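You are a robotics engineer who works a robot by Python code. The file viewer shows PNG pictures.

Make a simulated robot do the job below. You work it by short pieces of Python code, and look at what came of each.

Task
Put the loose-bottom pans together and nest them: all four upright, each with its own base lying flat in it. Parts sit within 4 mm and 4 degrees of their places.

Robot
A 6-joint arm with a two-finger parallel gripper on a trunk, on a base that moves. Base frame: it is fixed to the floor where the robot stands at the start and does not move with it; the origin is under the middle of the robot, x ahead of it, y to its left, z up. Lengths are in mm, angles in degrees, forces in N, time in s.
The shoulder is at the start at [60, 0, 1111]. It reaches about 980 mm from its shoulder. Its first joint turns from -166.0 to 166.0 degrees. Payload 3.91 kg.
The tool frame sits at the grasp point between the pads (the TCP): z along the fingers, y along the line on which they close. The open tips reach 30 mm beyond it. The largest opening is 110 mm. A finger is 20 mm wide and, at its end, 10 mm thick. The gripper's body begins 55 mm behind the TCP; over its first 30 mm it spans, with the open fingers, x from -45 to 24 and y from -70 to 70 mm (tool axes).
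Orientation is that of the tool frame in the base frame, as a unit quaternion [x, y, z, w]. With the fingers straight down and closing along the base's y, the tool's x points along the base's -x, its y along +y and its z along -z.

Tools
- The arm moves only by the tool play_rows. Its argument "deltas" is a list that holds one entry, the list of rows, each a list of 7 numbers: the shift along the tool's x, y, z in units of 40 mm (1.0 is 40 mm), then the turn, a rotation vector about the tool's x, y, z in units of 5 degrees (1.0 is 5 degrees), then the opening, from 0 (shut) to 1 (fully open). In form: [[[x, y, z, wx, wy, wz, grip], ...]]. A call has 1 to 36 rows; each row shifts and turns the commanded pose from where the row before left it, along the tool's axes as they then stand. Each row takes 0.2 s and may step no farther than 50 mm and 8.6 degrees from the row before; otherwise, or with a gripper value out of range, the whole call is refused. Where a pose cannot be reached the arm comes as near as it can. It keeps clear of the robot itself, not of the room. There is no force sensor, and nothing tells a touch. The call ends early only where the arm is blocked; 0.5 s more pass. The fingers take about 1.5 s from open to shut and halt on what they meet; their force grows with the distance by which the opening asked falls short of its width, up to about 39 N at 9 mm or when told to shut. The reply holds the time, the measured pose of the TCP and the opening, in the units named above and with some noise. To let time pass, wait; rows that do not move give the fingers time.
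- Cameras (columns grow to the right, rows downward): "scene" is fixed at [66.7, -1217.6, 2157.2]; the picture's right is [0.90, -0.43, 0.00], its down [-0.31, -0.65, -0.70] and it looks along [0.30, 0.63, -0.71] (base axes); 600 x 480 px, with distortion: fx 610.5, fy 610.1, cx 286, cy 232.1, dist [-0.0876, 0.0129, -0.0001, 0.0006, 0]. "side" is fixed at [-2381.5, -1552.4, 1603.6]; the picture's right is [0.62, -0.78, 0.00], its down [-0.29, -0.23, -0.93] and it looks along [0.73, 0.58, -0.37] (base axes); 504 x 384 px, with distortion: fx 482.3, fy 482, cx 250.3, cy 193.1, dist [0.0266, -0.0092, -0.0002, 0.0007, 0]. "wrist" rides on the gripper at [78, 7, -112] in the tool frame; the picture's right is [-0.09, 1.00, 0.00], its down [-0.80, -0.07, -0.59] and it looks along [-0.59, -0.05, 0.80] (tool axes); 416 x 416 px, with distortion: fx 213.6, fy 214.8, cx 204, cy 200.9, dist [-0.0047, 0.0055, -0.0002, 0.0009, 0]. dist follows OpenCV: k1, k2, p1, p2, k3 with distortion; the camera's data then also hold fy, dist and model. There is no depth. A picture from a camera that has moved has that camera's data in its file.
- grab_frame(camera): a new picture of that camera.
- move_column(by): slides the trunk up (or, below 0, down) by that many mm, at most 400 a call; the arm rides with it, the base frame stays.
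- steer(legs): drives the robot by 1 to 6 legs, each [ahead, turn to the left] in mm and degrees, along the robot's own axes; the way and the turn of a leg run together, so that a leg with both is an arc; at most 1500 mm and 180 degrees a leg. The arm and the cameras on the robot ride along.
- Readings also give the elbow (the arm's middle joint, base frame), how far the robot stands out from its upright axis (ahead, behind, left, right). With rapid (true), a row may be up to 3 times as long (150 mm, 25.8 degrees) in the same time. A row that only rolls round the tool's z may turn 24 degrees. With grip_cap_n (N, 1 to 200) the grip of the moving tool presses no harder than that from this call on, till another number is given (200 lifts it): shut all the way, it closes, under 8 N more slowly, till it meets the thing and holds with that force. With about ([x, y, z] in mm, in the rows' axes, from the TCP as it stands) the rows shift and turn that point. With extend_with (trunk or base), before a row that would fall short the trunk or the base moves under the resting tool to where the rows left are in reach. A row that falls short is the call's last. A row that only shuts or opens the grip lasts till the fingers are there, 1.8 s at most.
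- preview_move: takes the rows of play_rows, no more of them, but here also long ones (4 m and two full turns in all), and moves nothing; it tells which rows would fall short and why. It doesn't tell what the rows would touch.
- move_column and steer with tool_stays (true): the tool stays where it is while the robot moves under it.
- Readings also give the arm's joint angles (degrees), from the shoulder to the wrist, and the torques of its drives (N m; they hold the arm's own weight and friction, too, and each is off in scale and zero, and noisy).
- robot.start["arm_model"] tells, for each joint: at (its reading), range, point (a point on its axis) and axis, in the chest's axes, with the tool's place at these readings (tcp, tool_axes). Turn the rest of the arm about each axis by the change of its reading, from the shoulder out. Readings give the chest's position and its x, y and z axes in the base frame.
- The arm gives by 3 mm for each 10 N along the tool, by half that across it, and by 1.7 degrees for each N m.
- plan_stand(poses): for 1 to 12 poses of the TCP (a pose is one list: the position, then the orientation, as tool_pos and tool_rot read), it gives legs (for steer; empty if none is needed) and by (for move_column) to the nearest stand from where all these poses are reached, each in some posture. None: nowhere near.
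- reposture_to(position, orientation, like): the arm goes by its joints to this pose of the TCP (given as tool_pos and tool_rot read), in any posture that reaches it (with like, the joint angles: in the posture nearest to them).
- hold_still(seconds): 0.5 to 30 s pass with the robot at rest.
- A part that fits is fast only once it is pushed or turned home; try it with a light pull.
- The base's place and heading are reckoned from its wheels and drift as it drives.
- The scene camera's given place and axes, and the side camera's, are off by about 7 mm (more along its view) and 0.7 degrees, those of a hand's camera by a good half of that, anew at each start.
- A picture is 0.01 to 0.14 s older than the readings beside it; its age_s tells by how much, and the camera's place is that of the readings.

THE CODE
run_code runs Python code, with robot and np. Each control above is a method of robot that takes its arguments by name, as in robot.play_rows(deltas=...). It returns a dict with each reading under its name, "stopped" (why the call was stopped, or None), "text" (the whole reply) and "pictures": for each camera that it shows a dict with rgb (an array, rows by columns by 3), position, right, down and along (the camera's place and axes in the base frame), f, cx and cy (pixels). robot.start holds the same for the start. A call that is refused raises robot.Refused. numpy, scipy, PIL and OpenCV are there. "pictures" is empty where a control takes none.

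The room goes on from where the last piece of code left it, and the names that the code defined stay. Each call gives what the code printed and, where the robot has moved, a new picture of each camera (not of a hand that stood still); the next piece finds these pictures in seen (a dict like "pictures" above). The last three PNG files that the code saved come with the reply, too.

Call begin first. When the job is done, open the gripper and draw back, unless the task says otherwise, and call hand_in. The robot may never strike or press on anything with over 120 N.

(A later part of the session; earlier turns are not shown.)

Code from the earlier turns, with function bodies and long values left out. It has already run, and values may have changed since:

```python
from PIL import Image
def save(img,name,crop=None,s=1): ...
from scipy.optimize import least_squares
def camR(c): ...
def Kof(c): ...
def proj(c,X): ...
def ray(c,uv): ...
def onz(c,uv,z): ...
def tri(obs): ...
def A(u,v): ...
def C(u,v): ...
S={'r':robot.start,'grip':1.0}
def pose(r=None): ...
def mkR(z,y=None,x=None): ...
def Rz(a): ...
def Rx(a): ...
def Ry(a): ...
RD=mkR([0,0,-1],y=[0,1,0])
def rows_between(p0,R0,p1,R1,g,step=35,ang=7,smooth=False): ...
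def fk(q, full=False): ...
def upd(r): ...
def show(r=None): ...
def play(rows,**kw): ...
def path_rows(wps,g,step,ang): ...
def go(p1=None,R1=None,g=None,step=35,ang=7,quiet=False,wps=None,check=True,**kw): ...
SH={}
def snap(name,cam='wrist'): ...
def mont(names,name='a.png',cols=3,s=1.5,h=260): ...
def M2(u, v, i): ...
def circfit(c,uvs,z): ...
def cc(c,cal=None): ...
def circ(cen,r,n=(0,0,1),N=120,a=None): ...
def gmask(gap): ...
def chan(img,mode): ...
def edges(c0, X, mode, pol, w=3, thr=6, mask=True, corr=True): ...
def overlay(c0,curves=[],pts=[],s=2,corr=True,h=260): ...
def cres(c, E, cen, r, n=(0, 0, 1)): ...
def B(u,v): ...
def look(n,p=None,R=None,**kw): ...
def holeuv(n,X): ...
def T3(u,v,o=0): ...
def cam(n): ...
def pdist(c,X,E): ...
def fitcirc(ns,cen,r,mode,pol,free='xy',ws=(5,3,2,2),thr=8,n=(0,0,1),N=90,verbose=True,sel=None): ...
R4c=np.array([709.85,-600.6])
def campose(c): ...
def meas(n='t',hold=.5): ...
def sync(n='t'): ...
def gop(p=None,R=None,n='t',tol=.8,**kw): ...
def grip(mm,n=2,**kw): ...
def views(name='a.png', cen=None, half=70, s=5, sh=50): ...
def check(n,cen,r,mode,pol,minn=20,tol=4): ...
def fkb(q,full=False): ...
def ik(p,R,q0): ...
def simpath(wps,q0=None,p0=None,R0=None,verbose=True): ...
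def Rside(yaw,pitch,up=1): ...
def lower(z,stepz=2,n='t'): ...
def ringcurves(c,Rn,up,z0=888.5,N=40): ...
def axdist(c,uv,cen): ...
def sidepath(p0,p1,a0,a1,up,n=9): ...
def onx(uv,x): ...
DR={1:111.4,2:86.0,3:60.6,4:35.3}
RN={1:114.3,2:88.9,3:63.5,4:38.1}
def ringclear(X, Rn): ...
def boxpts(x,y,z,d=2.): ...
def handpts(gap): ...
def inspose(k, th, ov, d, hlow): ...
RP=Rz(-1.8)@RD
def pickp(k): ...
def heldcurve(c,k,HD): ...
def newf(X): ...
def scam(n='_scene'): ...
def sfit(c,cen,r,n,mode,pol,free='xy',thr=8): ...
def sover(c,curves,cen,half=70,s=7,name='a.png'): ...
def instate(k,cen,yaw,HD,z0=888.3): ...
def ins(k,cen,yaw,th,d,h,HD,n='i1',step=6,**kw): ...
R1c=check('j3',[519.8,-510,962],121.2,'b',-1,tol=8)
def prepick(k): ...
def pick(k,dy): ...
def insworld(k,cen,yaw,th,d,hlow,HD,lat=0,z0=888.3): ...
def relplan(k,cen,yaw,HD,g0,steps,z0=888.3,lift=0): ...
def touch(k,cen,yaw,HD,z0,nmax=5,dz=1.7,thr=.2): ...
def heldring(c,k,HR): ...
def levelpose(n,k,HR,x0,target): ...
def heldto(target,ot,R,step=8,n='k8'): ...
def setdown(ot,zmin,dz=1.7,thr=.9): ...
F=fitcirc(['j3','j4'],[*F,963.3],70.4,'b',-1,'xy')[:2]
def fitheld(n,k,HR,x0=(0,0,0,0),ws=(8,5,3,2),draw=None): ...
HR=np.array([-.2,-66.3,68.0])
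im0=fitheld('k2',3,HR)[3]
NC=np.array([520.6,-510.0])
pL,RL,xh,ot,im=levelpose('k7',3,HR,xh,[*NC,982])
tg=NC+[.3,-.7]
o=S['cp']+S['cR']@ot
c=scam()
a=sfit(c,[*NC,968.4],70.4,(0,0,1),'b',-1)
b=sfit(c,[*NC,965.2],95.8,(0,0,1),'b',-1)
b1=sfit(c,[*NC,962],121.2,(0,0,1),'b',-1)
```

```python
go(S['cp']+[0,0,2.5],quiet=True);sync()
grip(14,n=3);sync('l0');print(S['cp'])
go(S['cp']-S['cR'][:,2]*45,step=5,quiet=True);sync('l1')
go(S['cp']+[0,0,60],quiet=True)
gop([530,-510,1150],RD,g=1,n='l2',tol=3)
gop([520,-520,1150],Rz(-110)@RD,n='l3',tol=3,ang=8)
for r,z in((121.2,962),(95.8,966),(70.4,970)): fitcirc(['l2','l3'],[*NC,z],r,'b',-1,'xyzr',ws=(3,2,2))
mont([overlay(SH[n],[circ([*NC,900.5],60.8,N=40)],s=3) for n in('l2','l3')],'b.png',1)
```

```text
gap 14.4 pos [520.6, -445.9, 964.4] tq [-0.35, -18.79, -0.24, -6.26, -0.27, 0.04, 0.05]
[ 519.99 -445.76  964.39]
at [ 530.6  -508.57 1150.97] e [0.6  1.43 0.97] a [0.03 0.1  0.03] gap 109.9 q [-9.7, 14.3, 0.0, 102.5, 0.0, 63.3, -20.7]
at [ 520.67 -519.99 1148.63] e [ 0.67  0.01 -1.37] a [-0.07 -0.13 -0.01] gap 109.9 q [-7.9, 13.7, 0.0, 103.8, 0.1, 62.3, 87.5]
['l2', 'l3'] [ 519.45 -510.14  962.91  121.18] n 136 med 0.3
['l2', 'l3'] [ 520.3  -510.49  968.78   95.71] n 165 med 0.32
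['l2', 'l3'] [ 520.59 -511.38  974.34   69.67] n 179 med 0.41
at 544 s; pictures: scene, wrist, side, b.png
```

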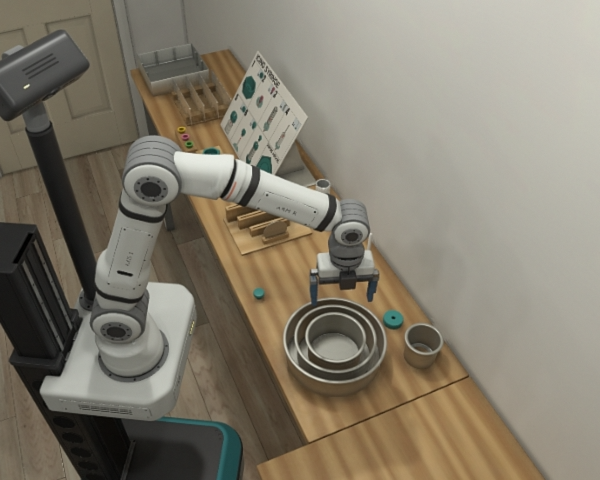

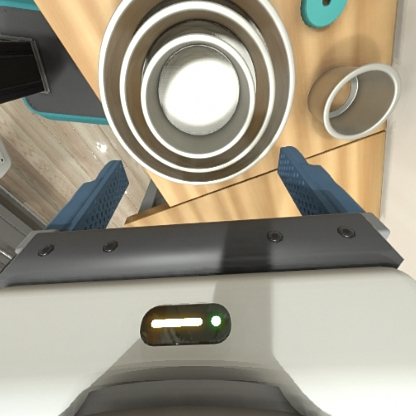

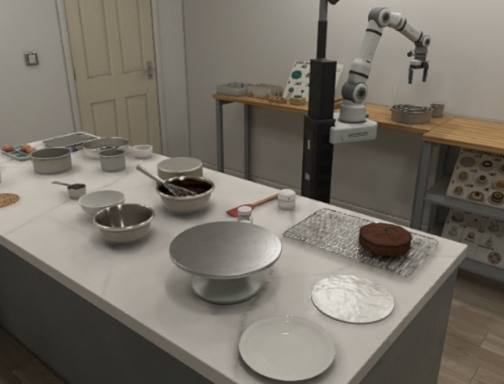

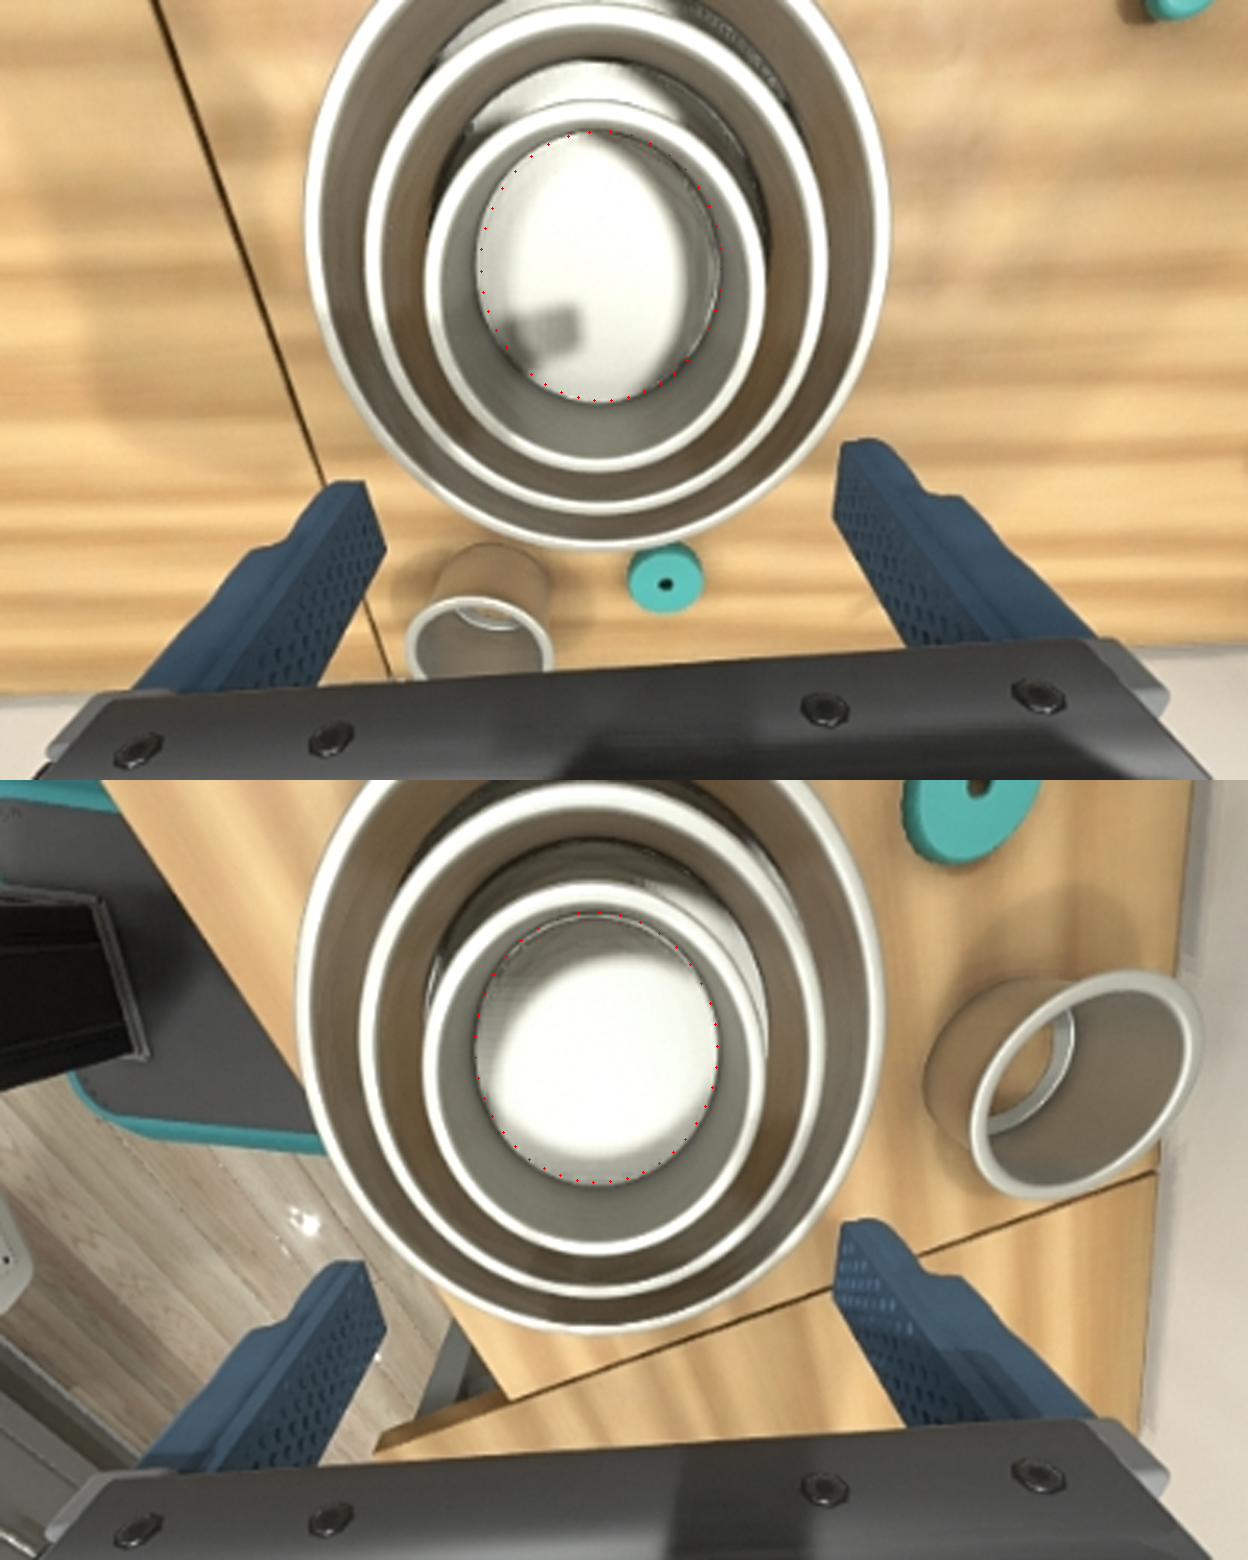

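```python
go([680,-600,1120],Rz(-60)@RD,ang=8,quiet=True)
gop([695,-600,1070],Rz(-20)@RD,n='m0',tol=3,ang=8)
R4c=check('m0',[*R4c,962.3],45.1,'b',-1)
gop([690,-625,1070],Rz(-80)@RD,n='m1',tol=3,ang=8)
R4c=fitcirc(['m0','m1'],[*R4c,962.3],45.1,'b',-1,'xyz')[:2]
go([600,-480,1150],Rz(-20)@RD,ang=8,quiet=True)
go([550,-250,1150],RP,ang=8,quiet=True)
prepick(4)
```

```text
at [ 695.23 -600.31 1070.1 ] e [ 0.23 -0.31  0.1 ] a [ 0.13 -0.08  0.04] gap 109.9 q [-7.3, 45.0, 0.0, 65.2, 0.1, 69.8, -3.2]
check [ 710.49 -600.16  962.3    45.1 ] good 71 of 80
at [ 690.45 -626.28 1069.98] e [ 0.45 -1.28 -0.02] a [-0.09  0.21  0.01] gap 109.9 q [-5.2, 46.0, 0.0, 63.3, -0.2, 70.8, 54.9]
['m0', 'm1'] [ 710.49 -601.22  962.61   45.1 ] n 156 med 0.35
[ 0.67  0.39 37.96]
at 558 s; pictures: scene, wrist, side, b.png
```

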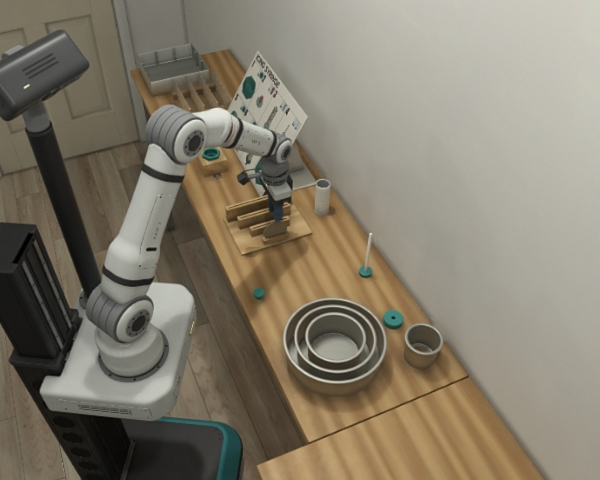

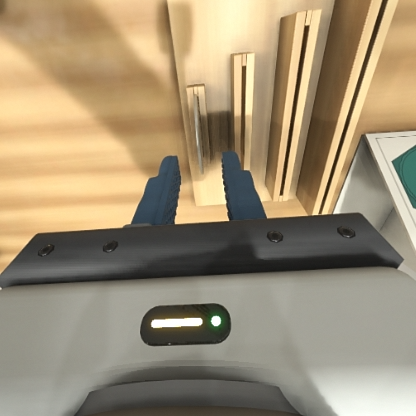

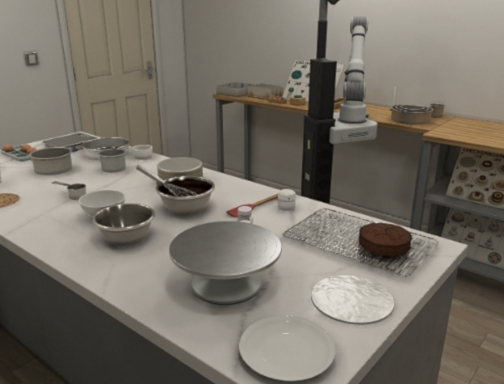

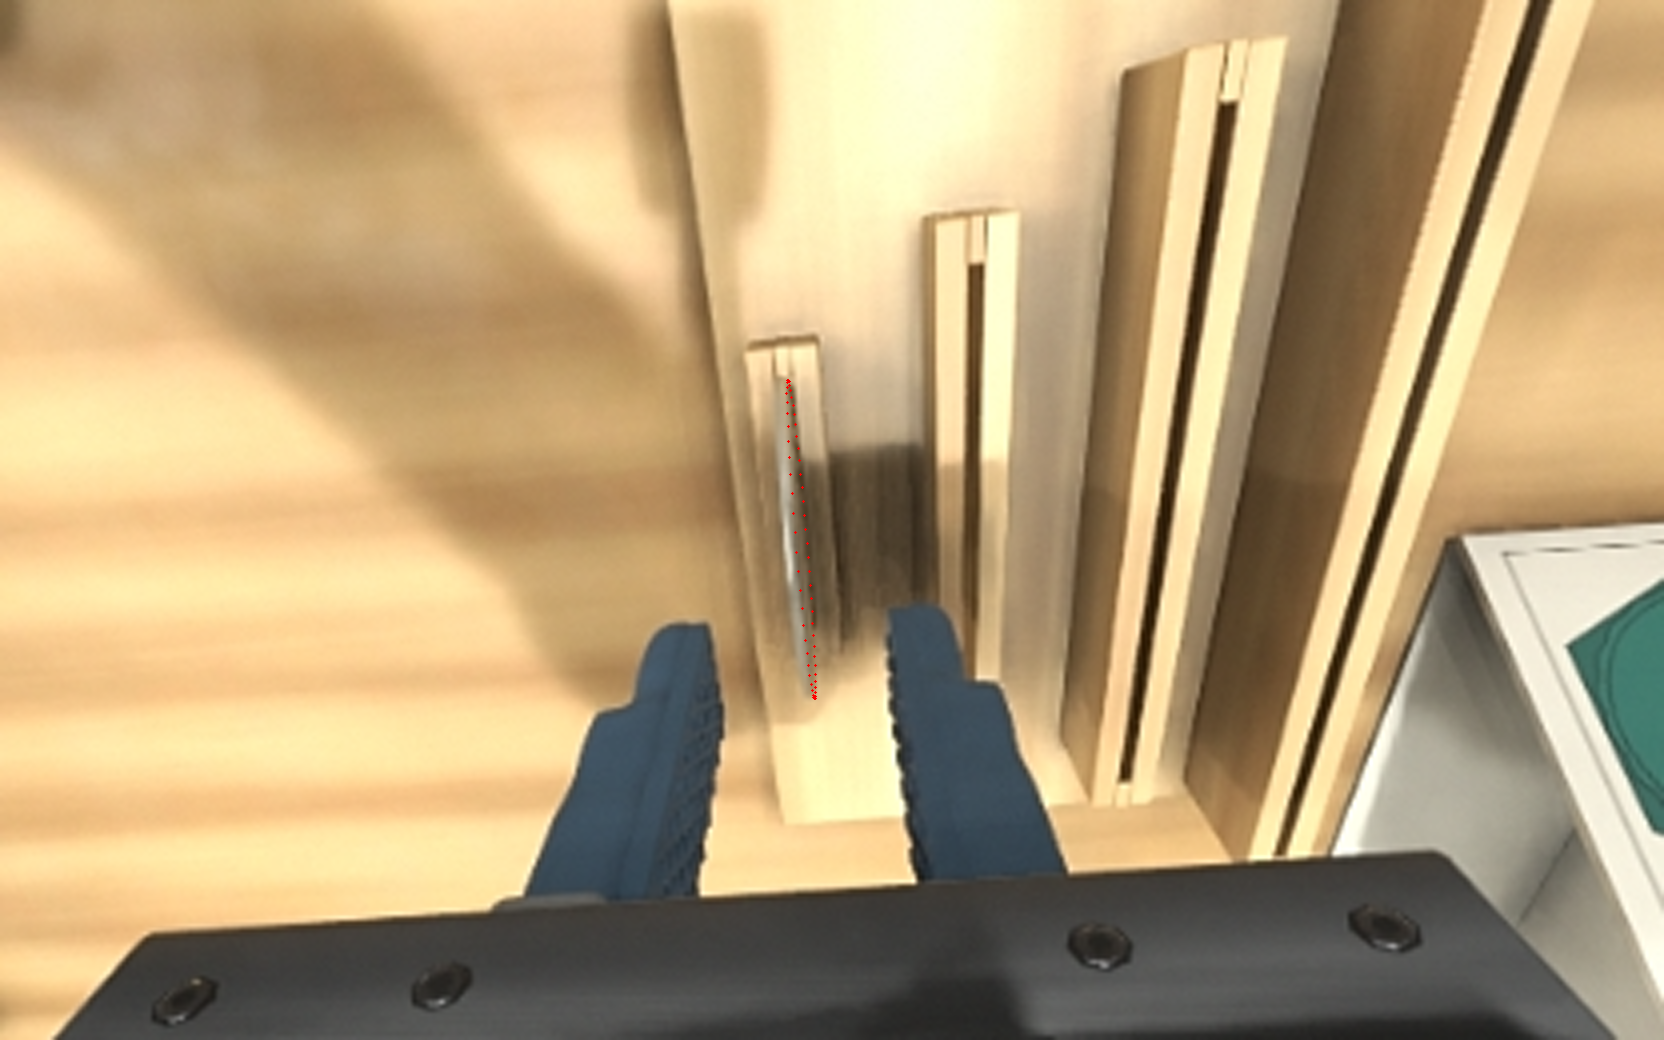

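```python
R4c=np.array([710.3,-600.8]);UP=-1
HD=pick(4,-1.2)
go([550,-250,1130],RD,step=25,quiet=True)
go([600,-480,1130],RD,step=25,quiet=True)
pA,RA=insworld(4,R4c,-90,58,0,88,HD);print(pA)
go(pA+[0,0,50],RA,step=20,ang=6,quiet=True);sync()
ins(4,R4c,-90,58,0,88,HD,n='i1',step=12)
mont([overlay(SH['i1'],[heldcurve(SH['i1'],4,HD*[1,0,1])]+ringcurves(R4c,38.1,True),s=4)],'b.png',1)
c=scam();Cd=S['cp']+S['cR']@(HD*[1,0,1])
sfit(c,Cd,DR[4],S['cR'][:,1],'b',-1,'xyr');sfit(c,[*R4c,962.3],45.1,(0,0,1),'b',-1)
_=sover(c,[circ(Cd,DR[4],S['cR'][:,1],N=30),circ([*R4c,962.3],45.1,N=30)],Cd,half=45,s=10)
```

```text
[-0.44 -1.32 -0.19]
[-0.06  0.32 -0.02]
gap 0.6 pos [552.8, -95.7, 982.0] tq [-0.25, -21.48, -0.48, -7.4, -0.09, -0.04, 0.02]
disc in tool [ 0.11  0.98 51.08]
[-0.36, -20.85, -0.45, -7.8, -0.03, 0.04, 0.03]
[-0.2, -20.54, -0.23, -8.23, -0.09, -0.01, 0.01] 0.6
[ 710.41 -573.73 1049.98]
d -1.0 lat -0.2 hlow 90.7 th 58.2 tq [-0.06, -26.33] [-9.13, -0.65, 0.12, 0.01] gap 0.6
scene fit [ 710.1  -599.51 1009.44   36.77] delta [-0.39  0.24  0.    1.47] n 58 med 0.1
scene fit [ 709.16 -601.85  962.3    45.1 ] delta [-1.14 -1.05  0.    0.  ] n 68 med 0.06
at 574 s; pictures: scene, wrist, side, b.png, a.png
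```

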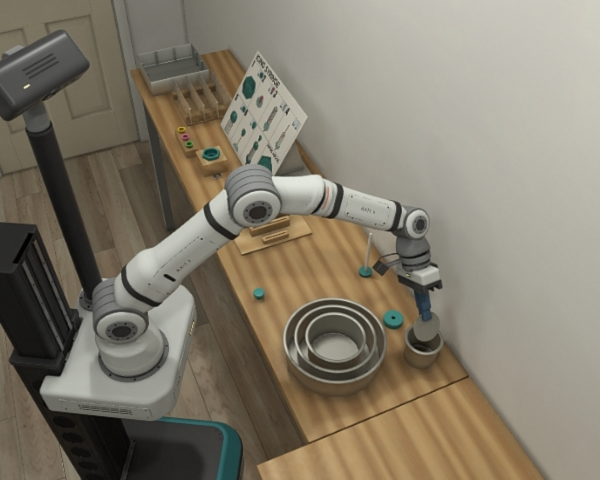

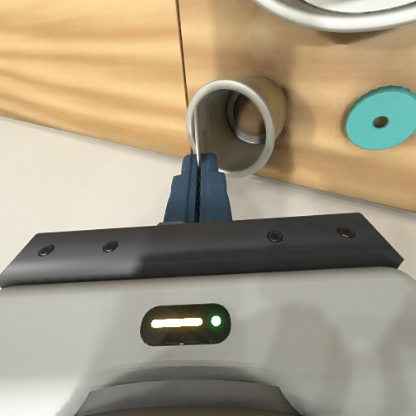

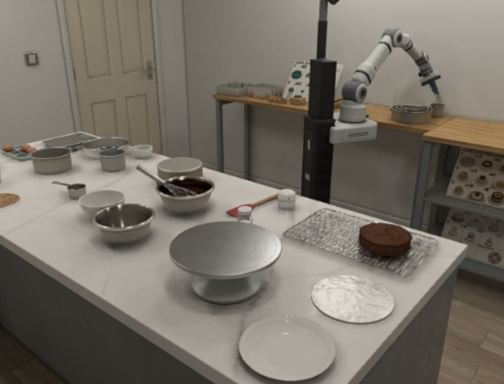

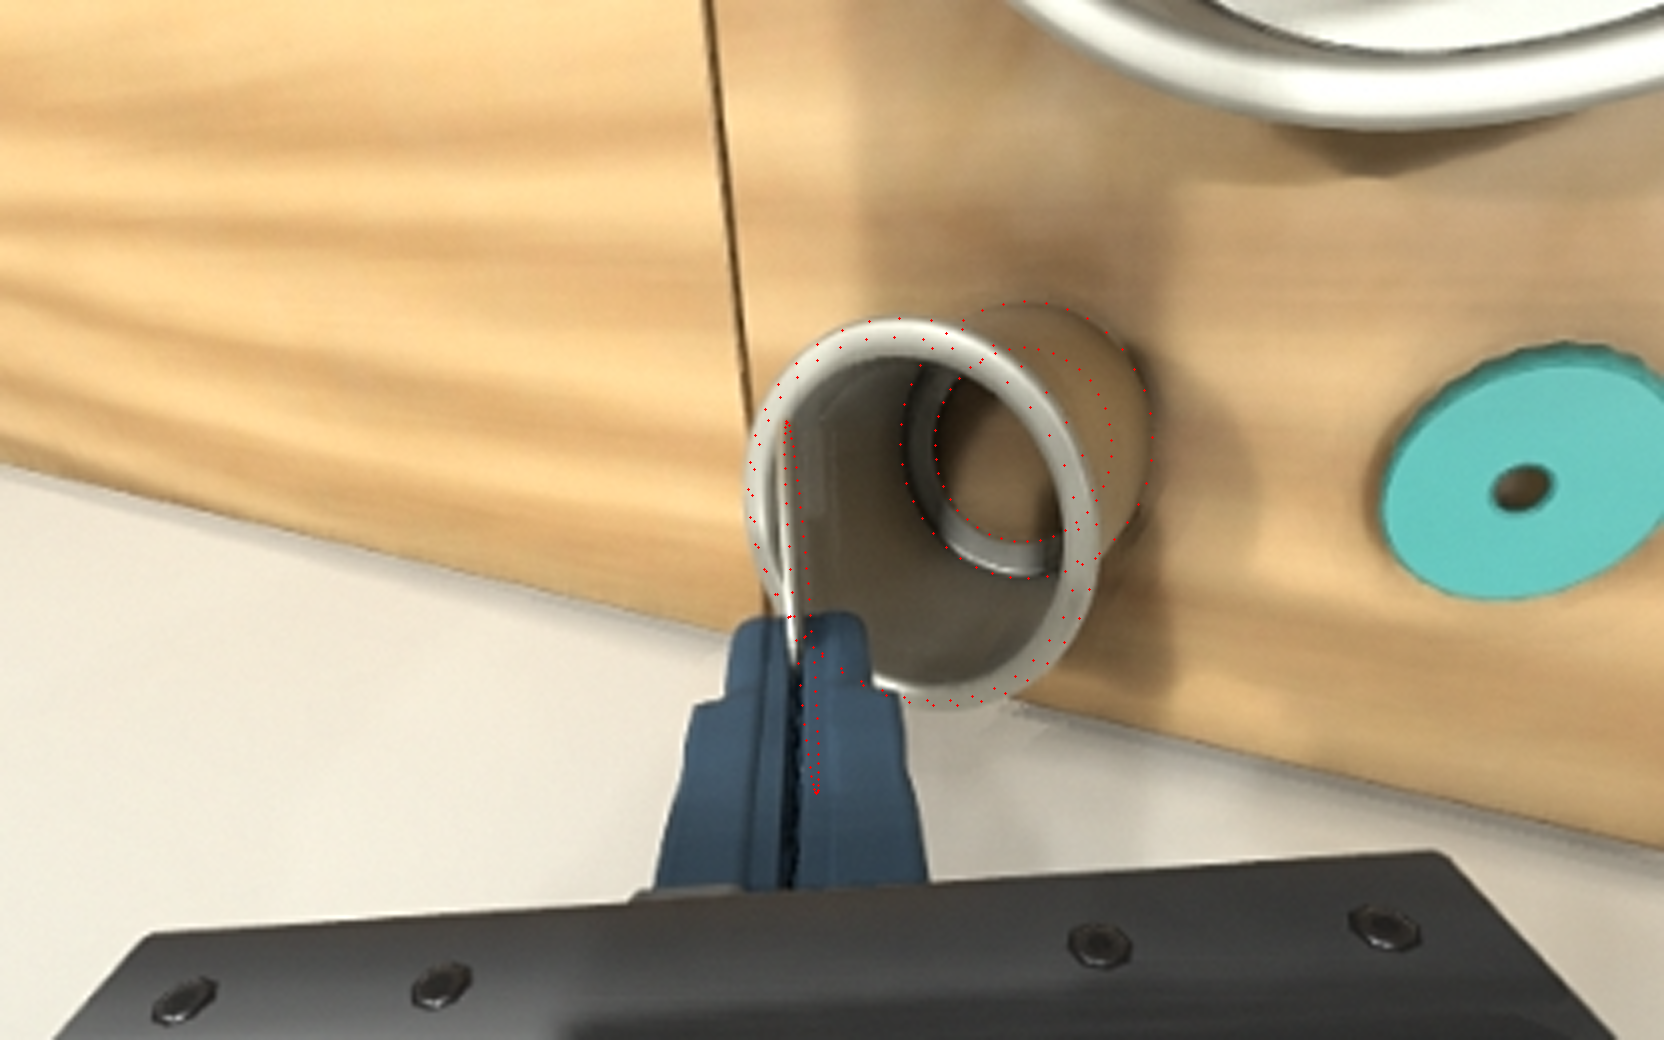

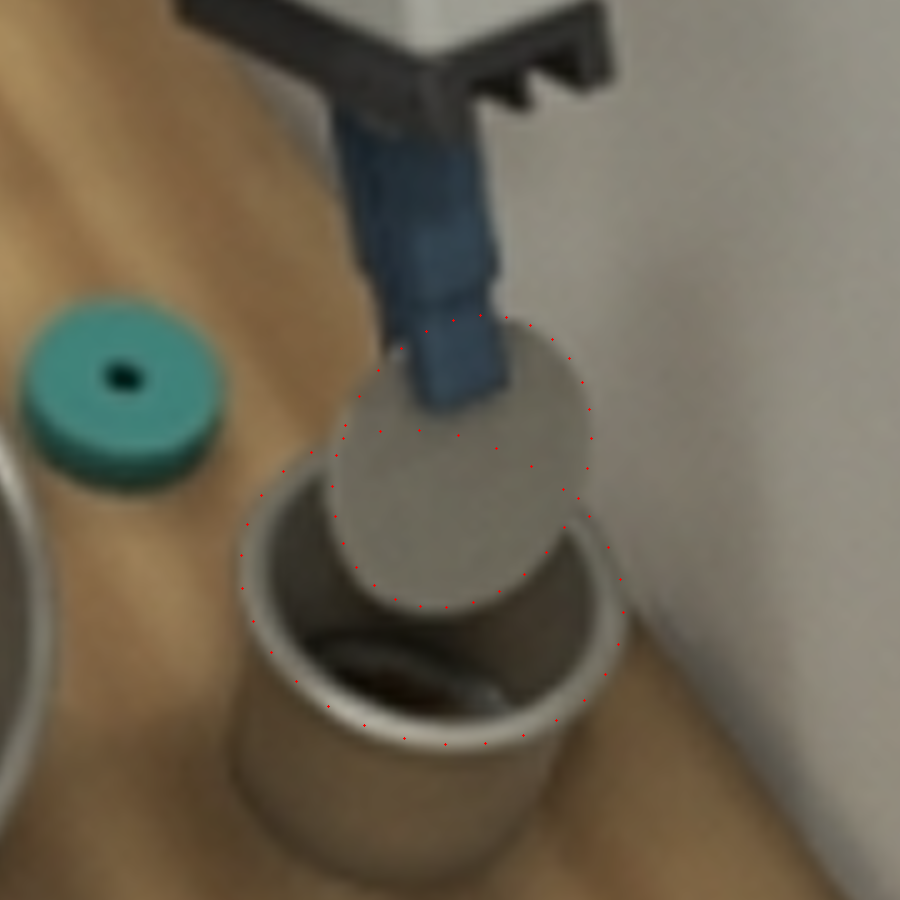

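```python
R4c=np.array([710.4,-601.4])
def ins2(d,h,th=58,step=4):
    ins(4,R4c,-90,th,d,h,HD,step=step)
t0=None
for d,h in((1,68),(1,55),(1,45),(2,35),(4,25),(6,16)):
    ins2(d,h);t=S['r']['joint torques'][1]
    if t0 is not None and t-t0>1.5: print('contact');break
    t0=t
c=scam();sfit(c,[*R4c,962.3],45.1,(0,0,1),'b',-1)
_=sover(c,[circ([*R4c,962.3],45.1,N=30)],np.r_[R4c,960],half=45,s=10)
mont([overlay(SH['i1'],ringcurves(R4c,38.1,True),s=4)],'b.png',1)
```

```text
d 1.1 lat 0.1 hlow 66.9 th 57.8 tq [-0.34, -26.53] [-8.89, -0.63, 0.12, 0.01] gap 0.6
d 1.0 lat -0.1 hlow 53.8 th 58.2 tq [-0.08, -27.12] [-8.71, -0.64, 0.1, 0.0] gap 0.6
d 1.0 lat 0.9 hlow 46.1 th 57.9 tq [0.05, -26.98] [-8.67, -0.63, 0.13, -0.01] gap 0.6
d 2.8 lat 0.1 hlow 35.0 th 57.9 tq [-0.31, -27.08] [-8.57, -0.61, 0.12, 0.0] gap 0.6
d 3.1 lat -1.1 hlow 24.9 th 58.0 tq [-0.23, -27.45] [-8.39, -0.6, 0.16, 0.0] gap 0.6
d 6.5 lat -0.1 hlow 17.1 th 57.9 tq [-0.31, -27.25] [-8.3, -0.63, 0.15, -0.01] gap 0.6
scene fit [ 708.91 -601.81  962.3    45.1 ] delta [-1.49 -0.41  0.    0.  ] n 67 med 0.06
at 584 s; pictures: scene, wrist, side, a.png, b.png
```

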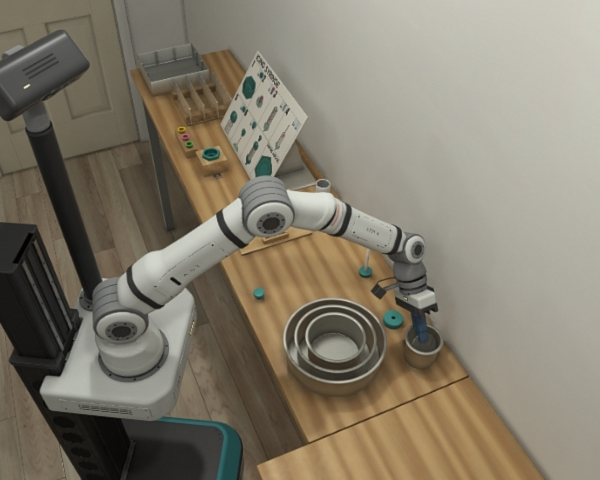

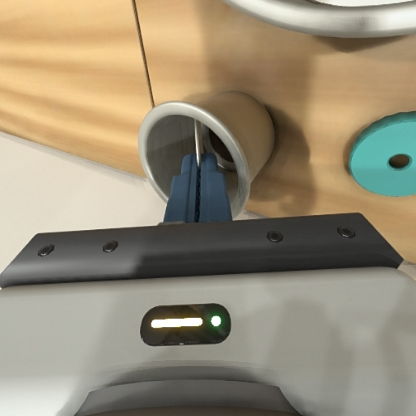

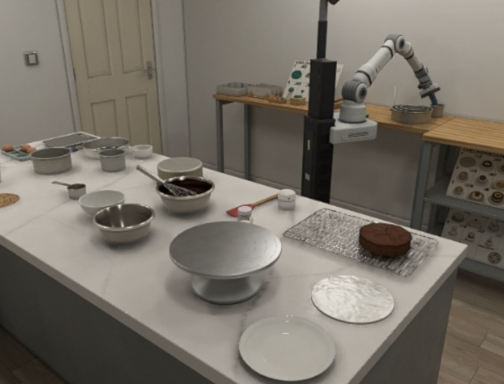

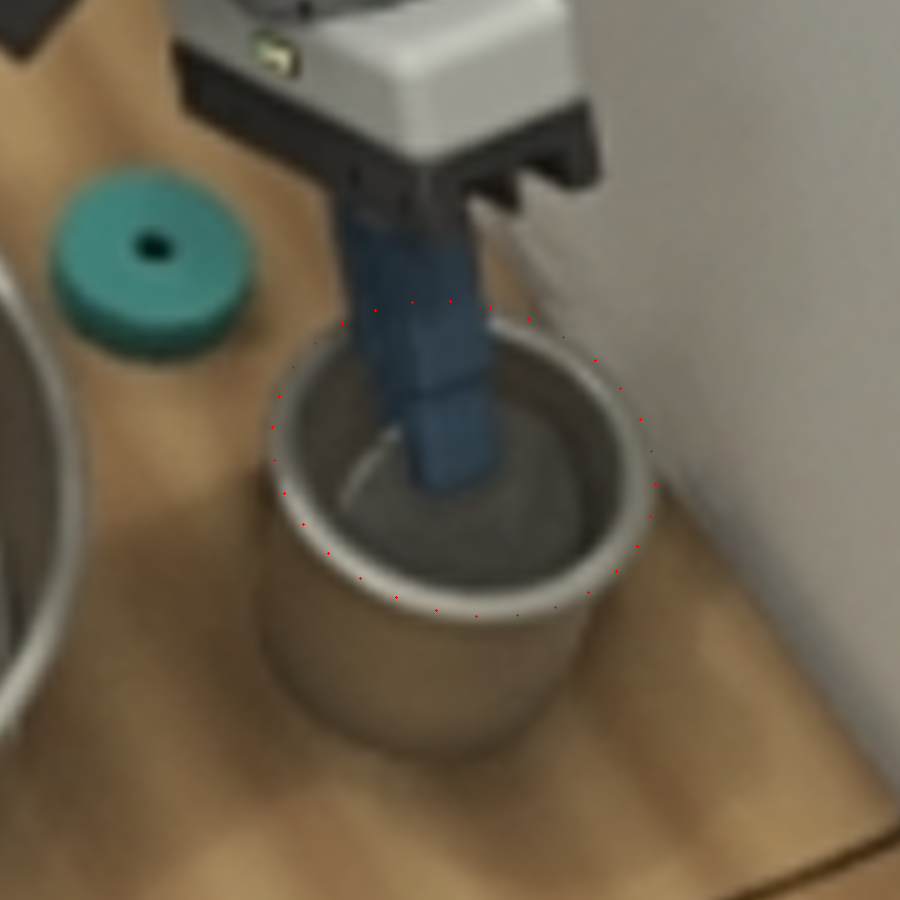

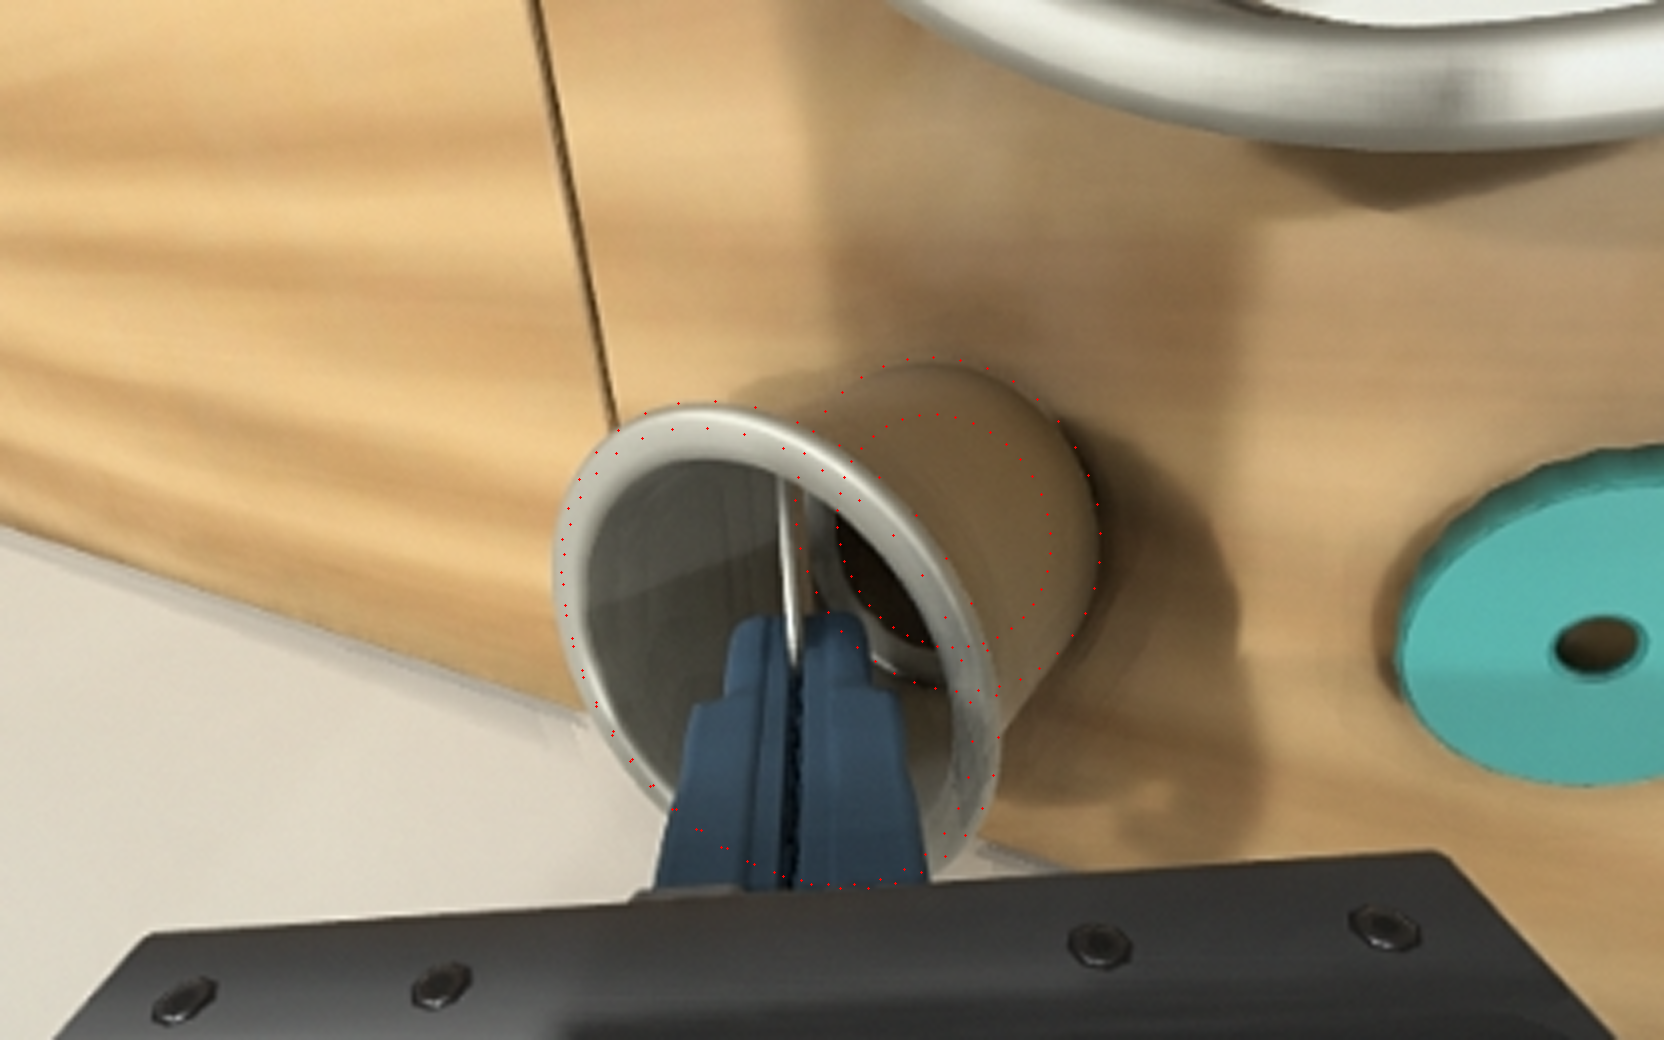

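```python
ins2(10,11,step=2)
c=scam();sfit(c,[*R4c,962.3],45.1,(0,0,1),'b',-1)
t0=np.array(S['r']['joint torques']);cp,cR=S['cp'].copy(),S['cR'].copy()
for i in range(7):
    S['cp'],S['cR']=cp,cR;go(cp-[0,0,1.6],quiet=True);cp,cR=S['cp'].copy(),S['cR'].copy();sync('i2');instate(4,R4c,-90,HD)
    t=np.array(S['r']['joint torques'])
    if t[1]-t0[1]>.6 or np.linalg.norm(t[4:6]-t0[4:6])>.12: print('touch');break
S['cp'],S['cR']=cp,cR
c=scam();sfit(c,[*R4c,962.3],45.1,(0,0,1),'b',-1)
_=sover(c,[circ([*R4c,962.3],45.1,N=30)],np.r_[R4c,960],half=45,s=10)
im=overlay(SH['i2'],ringcurves(R4c,38.1,True),s=8);Image.fromarray(im[8*80:8*235,8*120:8*290]).save('b.png')
```

```text
d 8.4 lat 0.4 hlow 10.6 th 58.3 tq [-0.2, -27.21] [-8.32, -0.62, 0.16, 0.0] gap 0.6
scene fit [ 708.42 -602.21  962.3    45.1 ] delta [-1.98 -0.81  0.    0.  ] n 66 med 0.08
d 9.1 lat -0.5 hlow 8.3 th 58.4 tq [-0.09, -27.45] [-8.43, -0.62, 0.11, 0.01] gap 0.6
d 10.1 lat -0.2 hlow 6.6 th 58.3 tq [-0.31, -27.52] [-8.21, -0.6, 0.14, 0.02] gap 0.6
d 9.6 lat 1.2 hlow 4.4 th 58.4 tq [-0.43, -27.73] [-8.04, -0.68, 0.1, 0.03] gap 0.6
d 9.7 lat 1.0 hlow 3.0 th 58.4 tq [-0.15, -27.57] [-8.43, -0.58, 0.14, 0.0] gap 0.6
d 10.4 lat -0.9 hlow 1.6 th 58.4 tq [-0.04, -27.37] [-8.3, -0.61, 0.2, -0.02] gap 0.6
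d 10.9 lat 0.8 hlow 1.3 th 58.2 tq [-0.09, -25.72] [-7.48, -0.44, 0.02, 0.04] gap 0.6
touch
scene fit [ 708.3  -602.74  962.3    45.1 ] delta [-2.1  -1.34  0.    0.  ] n 67 med 0.08
at 591 s; pictures: scene, wrist, side, a.png, b.png
```

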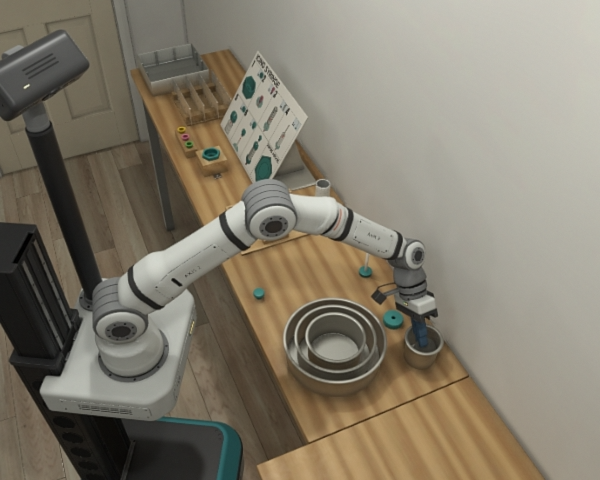

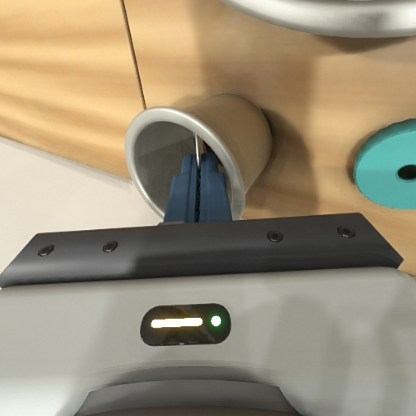

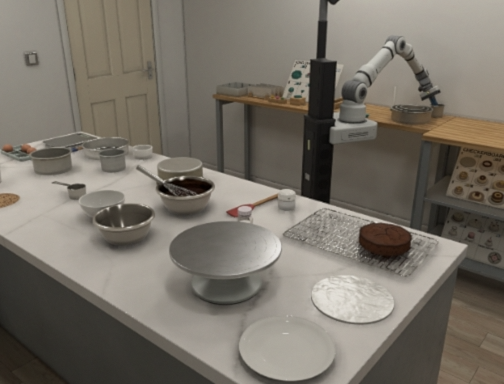

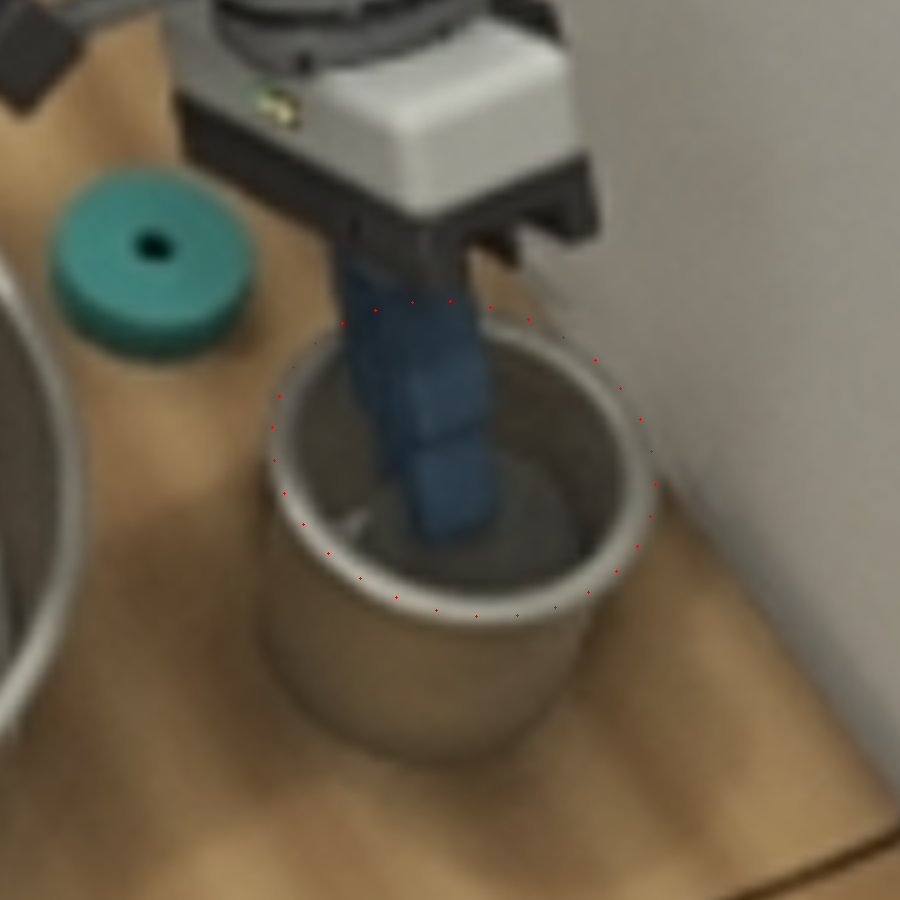

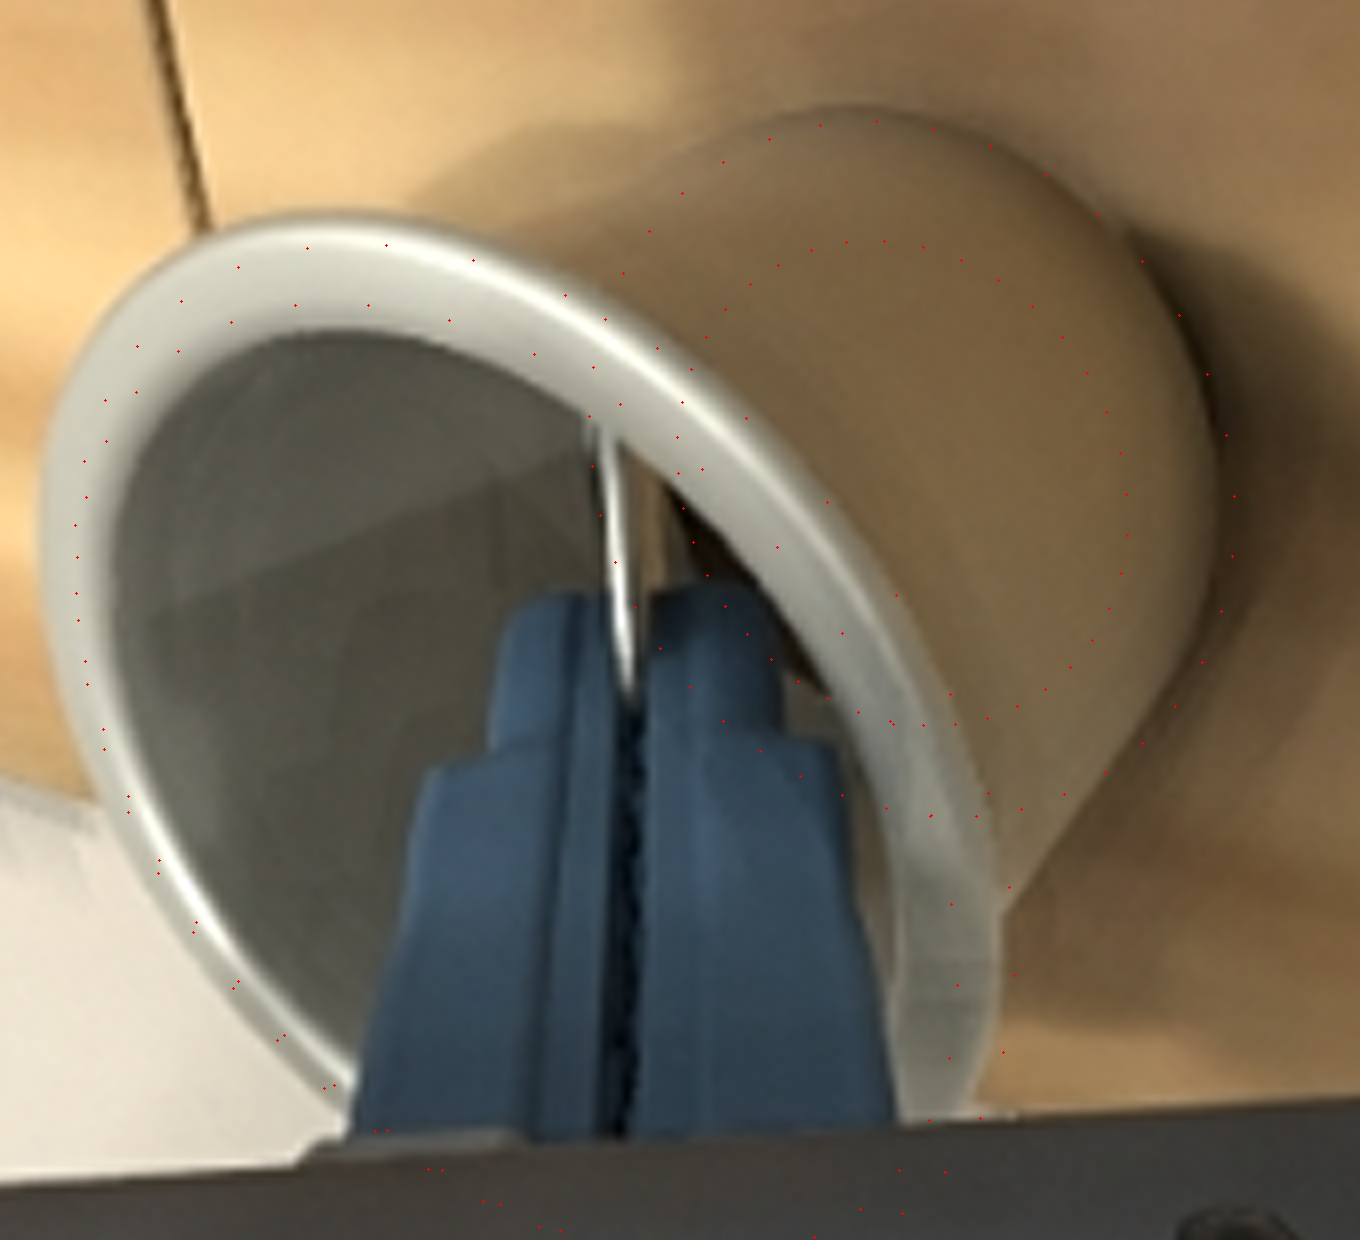

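```python
R4c=R4c+[-.8,-1.0]
go(S['cp']+[0,0,2],quiet=True);sync();instate(4,R4c,-90,HD)
plan=relplan(4,R4c,-90,HD,1,[(59.5,5),(64,9),(70,13),(76,17)],lift=0)
for i,(p,R,g) in enumerate(plan):
    go(p,R,g=g/110,step=4,ang=2,quiet=True);snap('j%d'%i)
sync('j3');print(S['cp'],plan[-1][0],S['r']['joint torques'],S['r']['finger_gap'])
c=scam();sfit(c,[*R4c,962.3],45.1,(0,0,1),'b',-1)
im1=sover(c,[],np.r_[R4c,960],half=35,s=10,name=None)
go(S['cp']-S['cR'][:,2]*24,step=4,quiet=True);sync('j4')
c=scam();im2=sover(c,[],np.r_[R4c,960],half=35,s=10,name=None);Image.fromarray(np.hstack([im1,im2])).save('a.png')
Image.fromarray(np.hstack([overlay(SH[n],s=4)[4*70:4*240,4*120:4*270] for n in('j0','j3','j4')])).save('b.png')
```

```text
d 9.7 lat -0.2 hlow 2.3 th 58.4 tq [-0.23, -27.5] [-8.67, -0.64, 0.11, 0.02] gap 0.6
59.5 5 [ 709.89 -587.34  965.75] clr fingers 2.3 body 40.8
64 9 [ 709.89 -590.32  967.04] clr fingers 4.1 body 42.8
70 13 [ 709.89 -593.9   967.93] clr fingers 6.4 body 45.7
76 17 [ 709.89 -597.62  968.25] clr fingers 8.5 body 48.9
[ 709.96 -597.83  968.07] [ 709.89 -597.62  968.25] [-0.21, -27.76, -0.48, -8.36, -0.34, -0.04, 0.01] 16.9
scene fit [ 708.3  -602.78  962.3    45.1 ] delta [-1.3  -0.38  0.    0.  ] n 67 med 0.08
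at 599 s; pictures: scene, wrist, side, a.png, b.png
```

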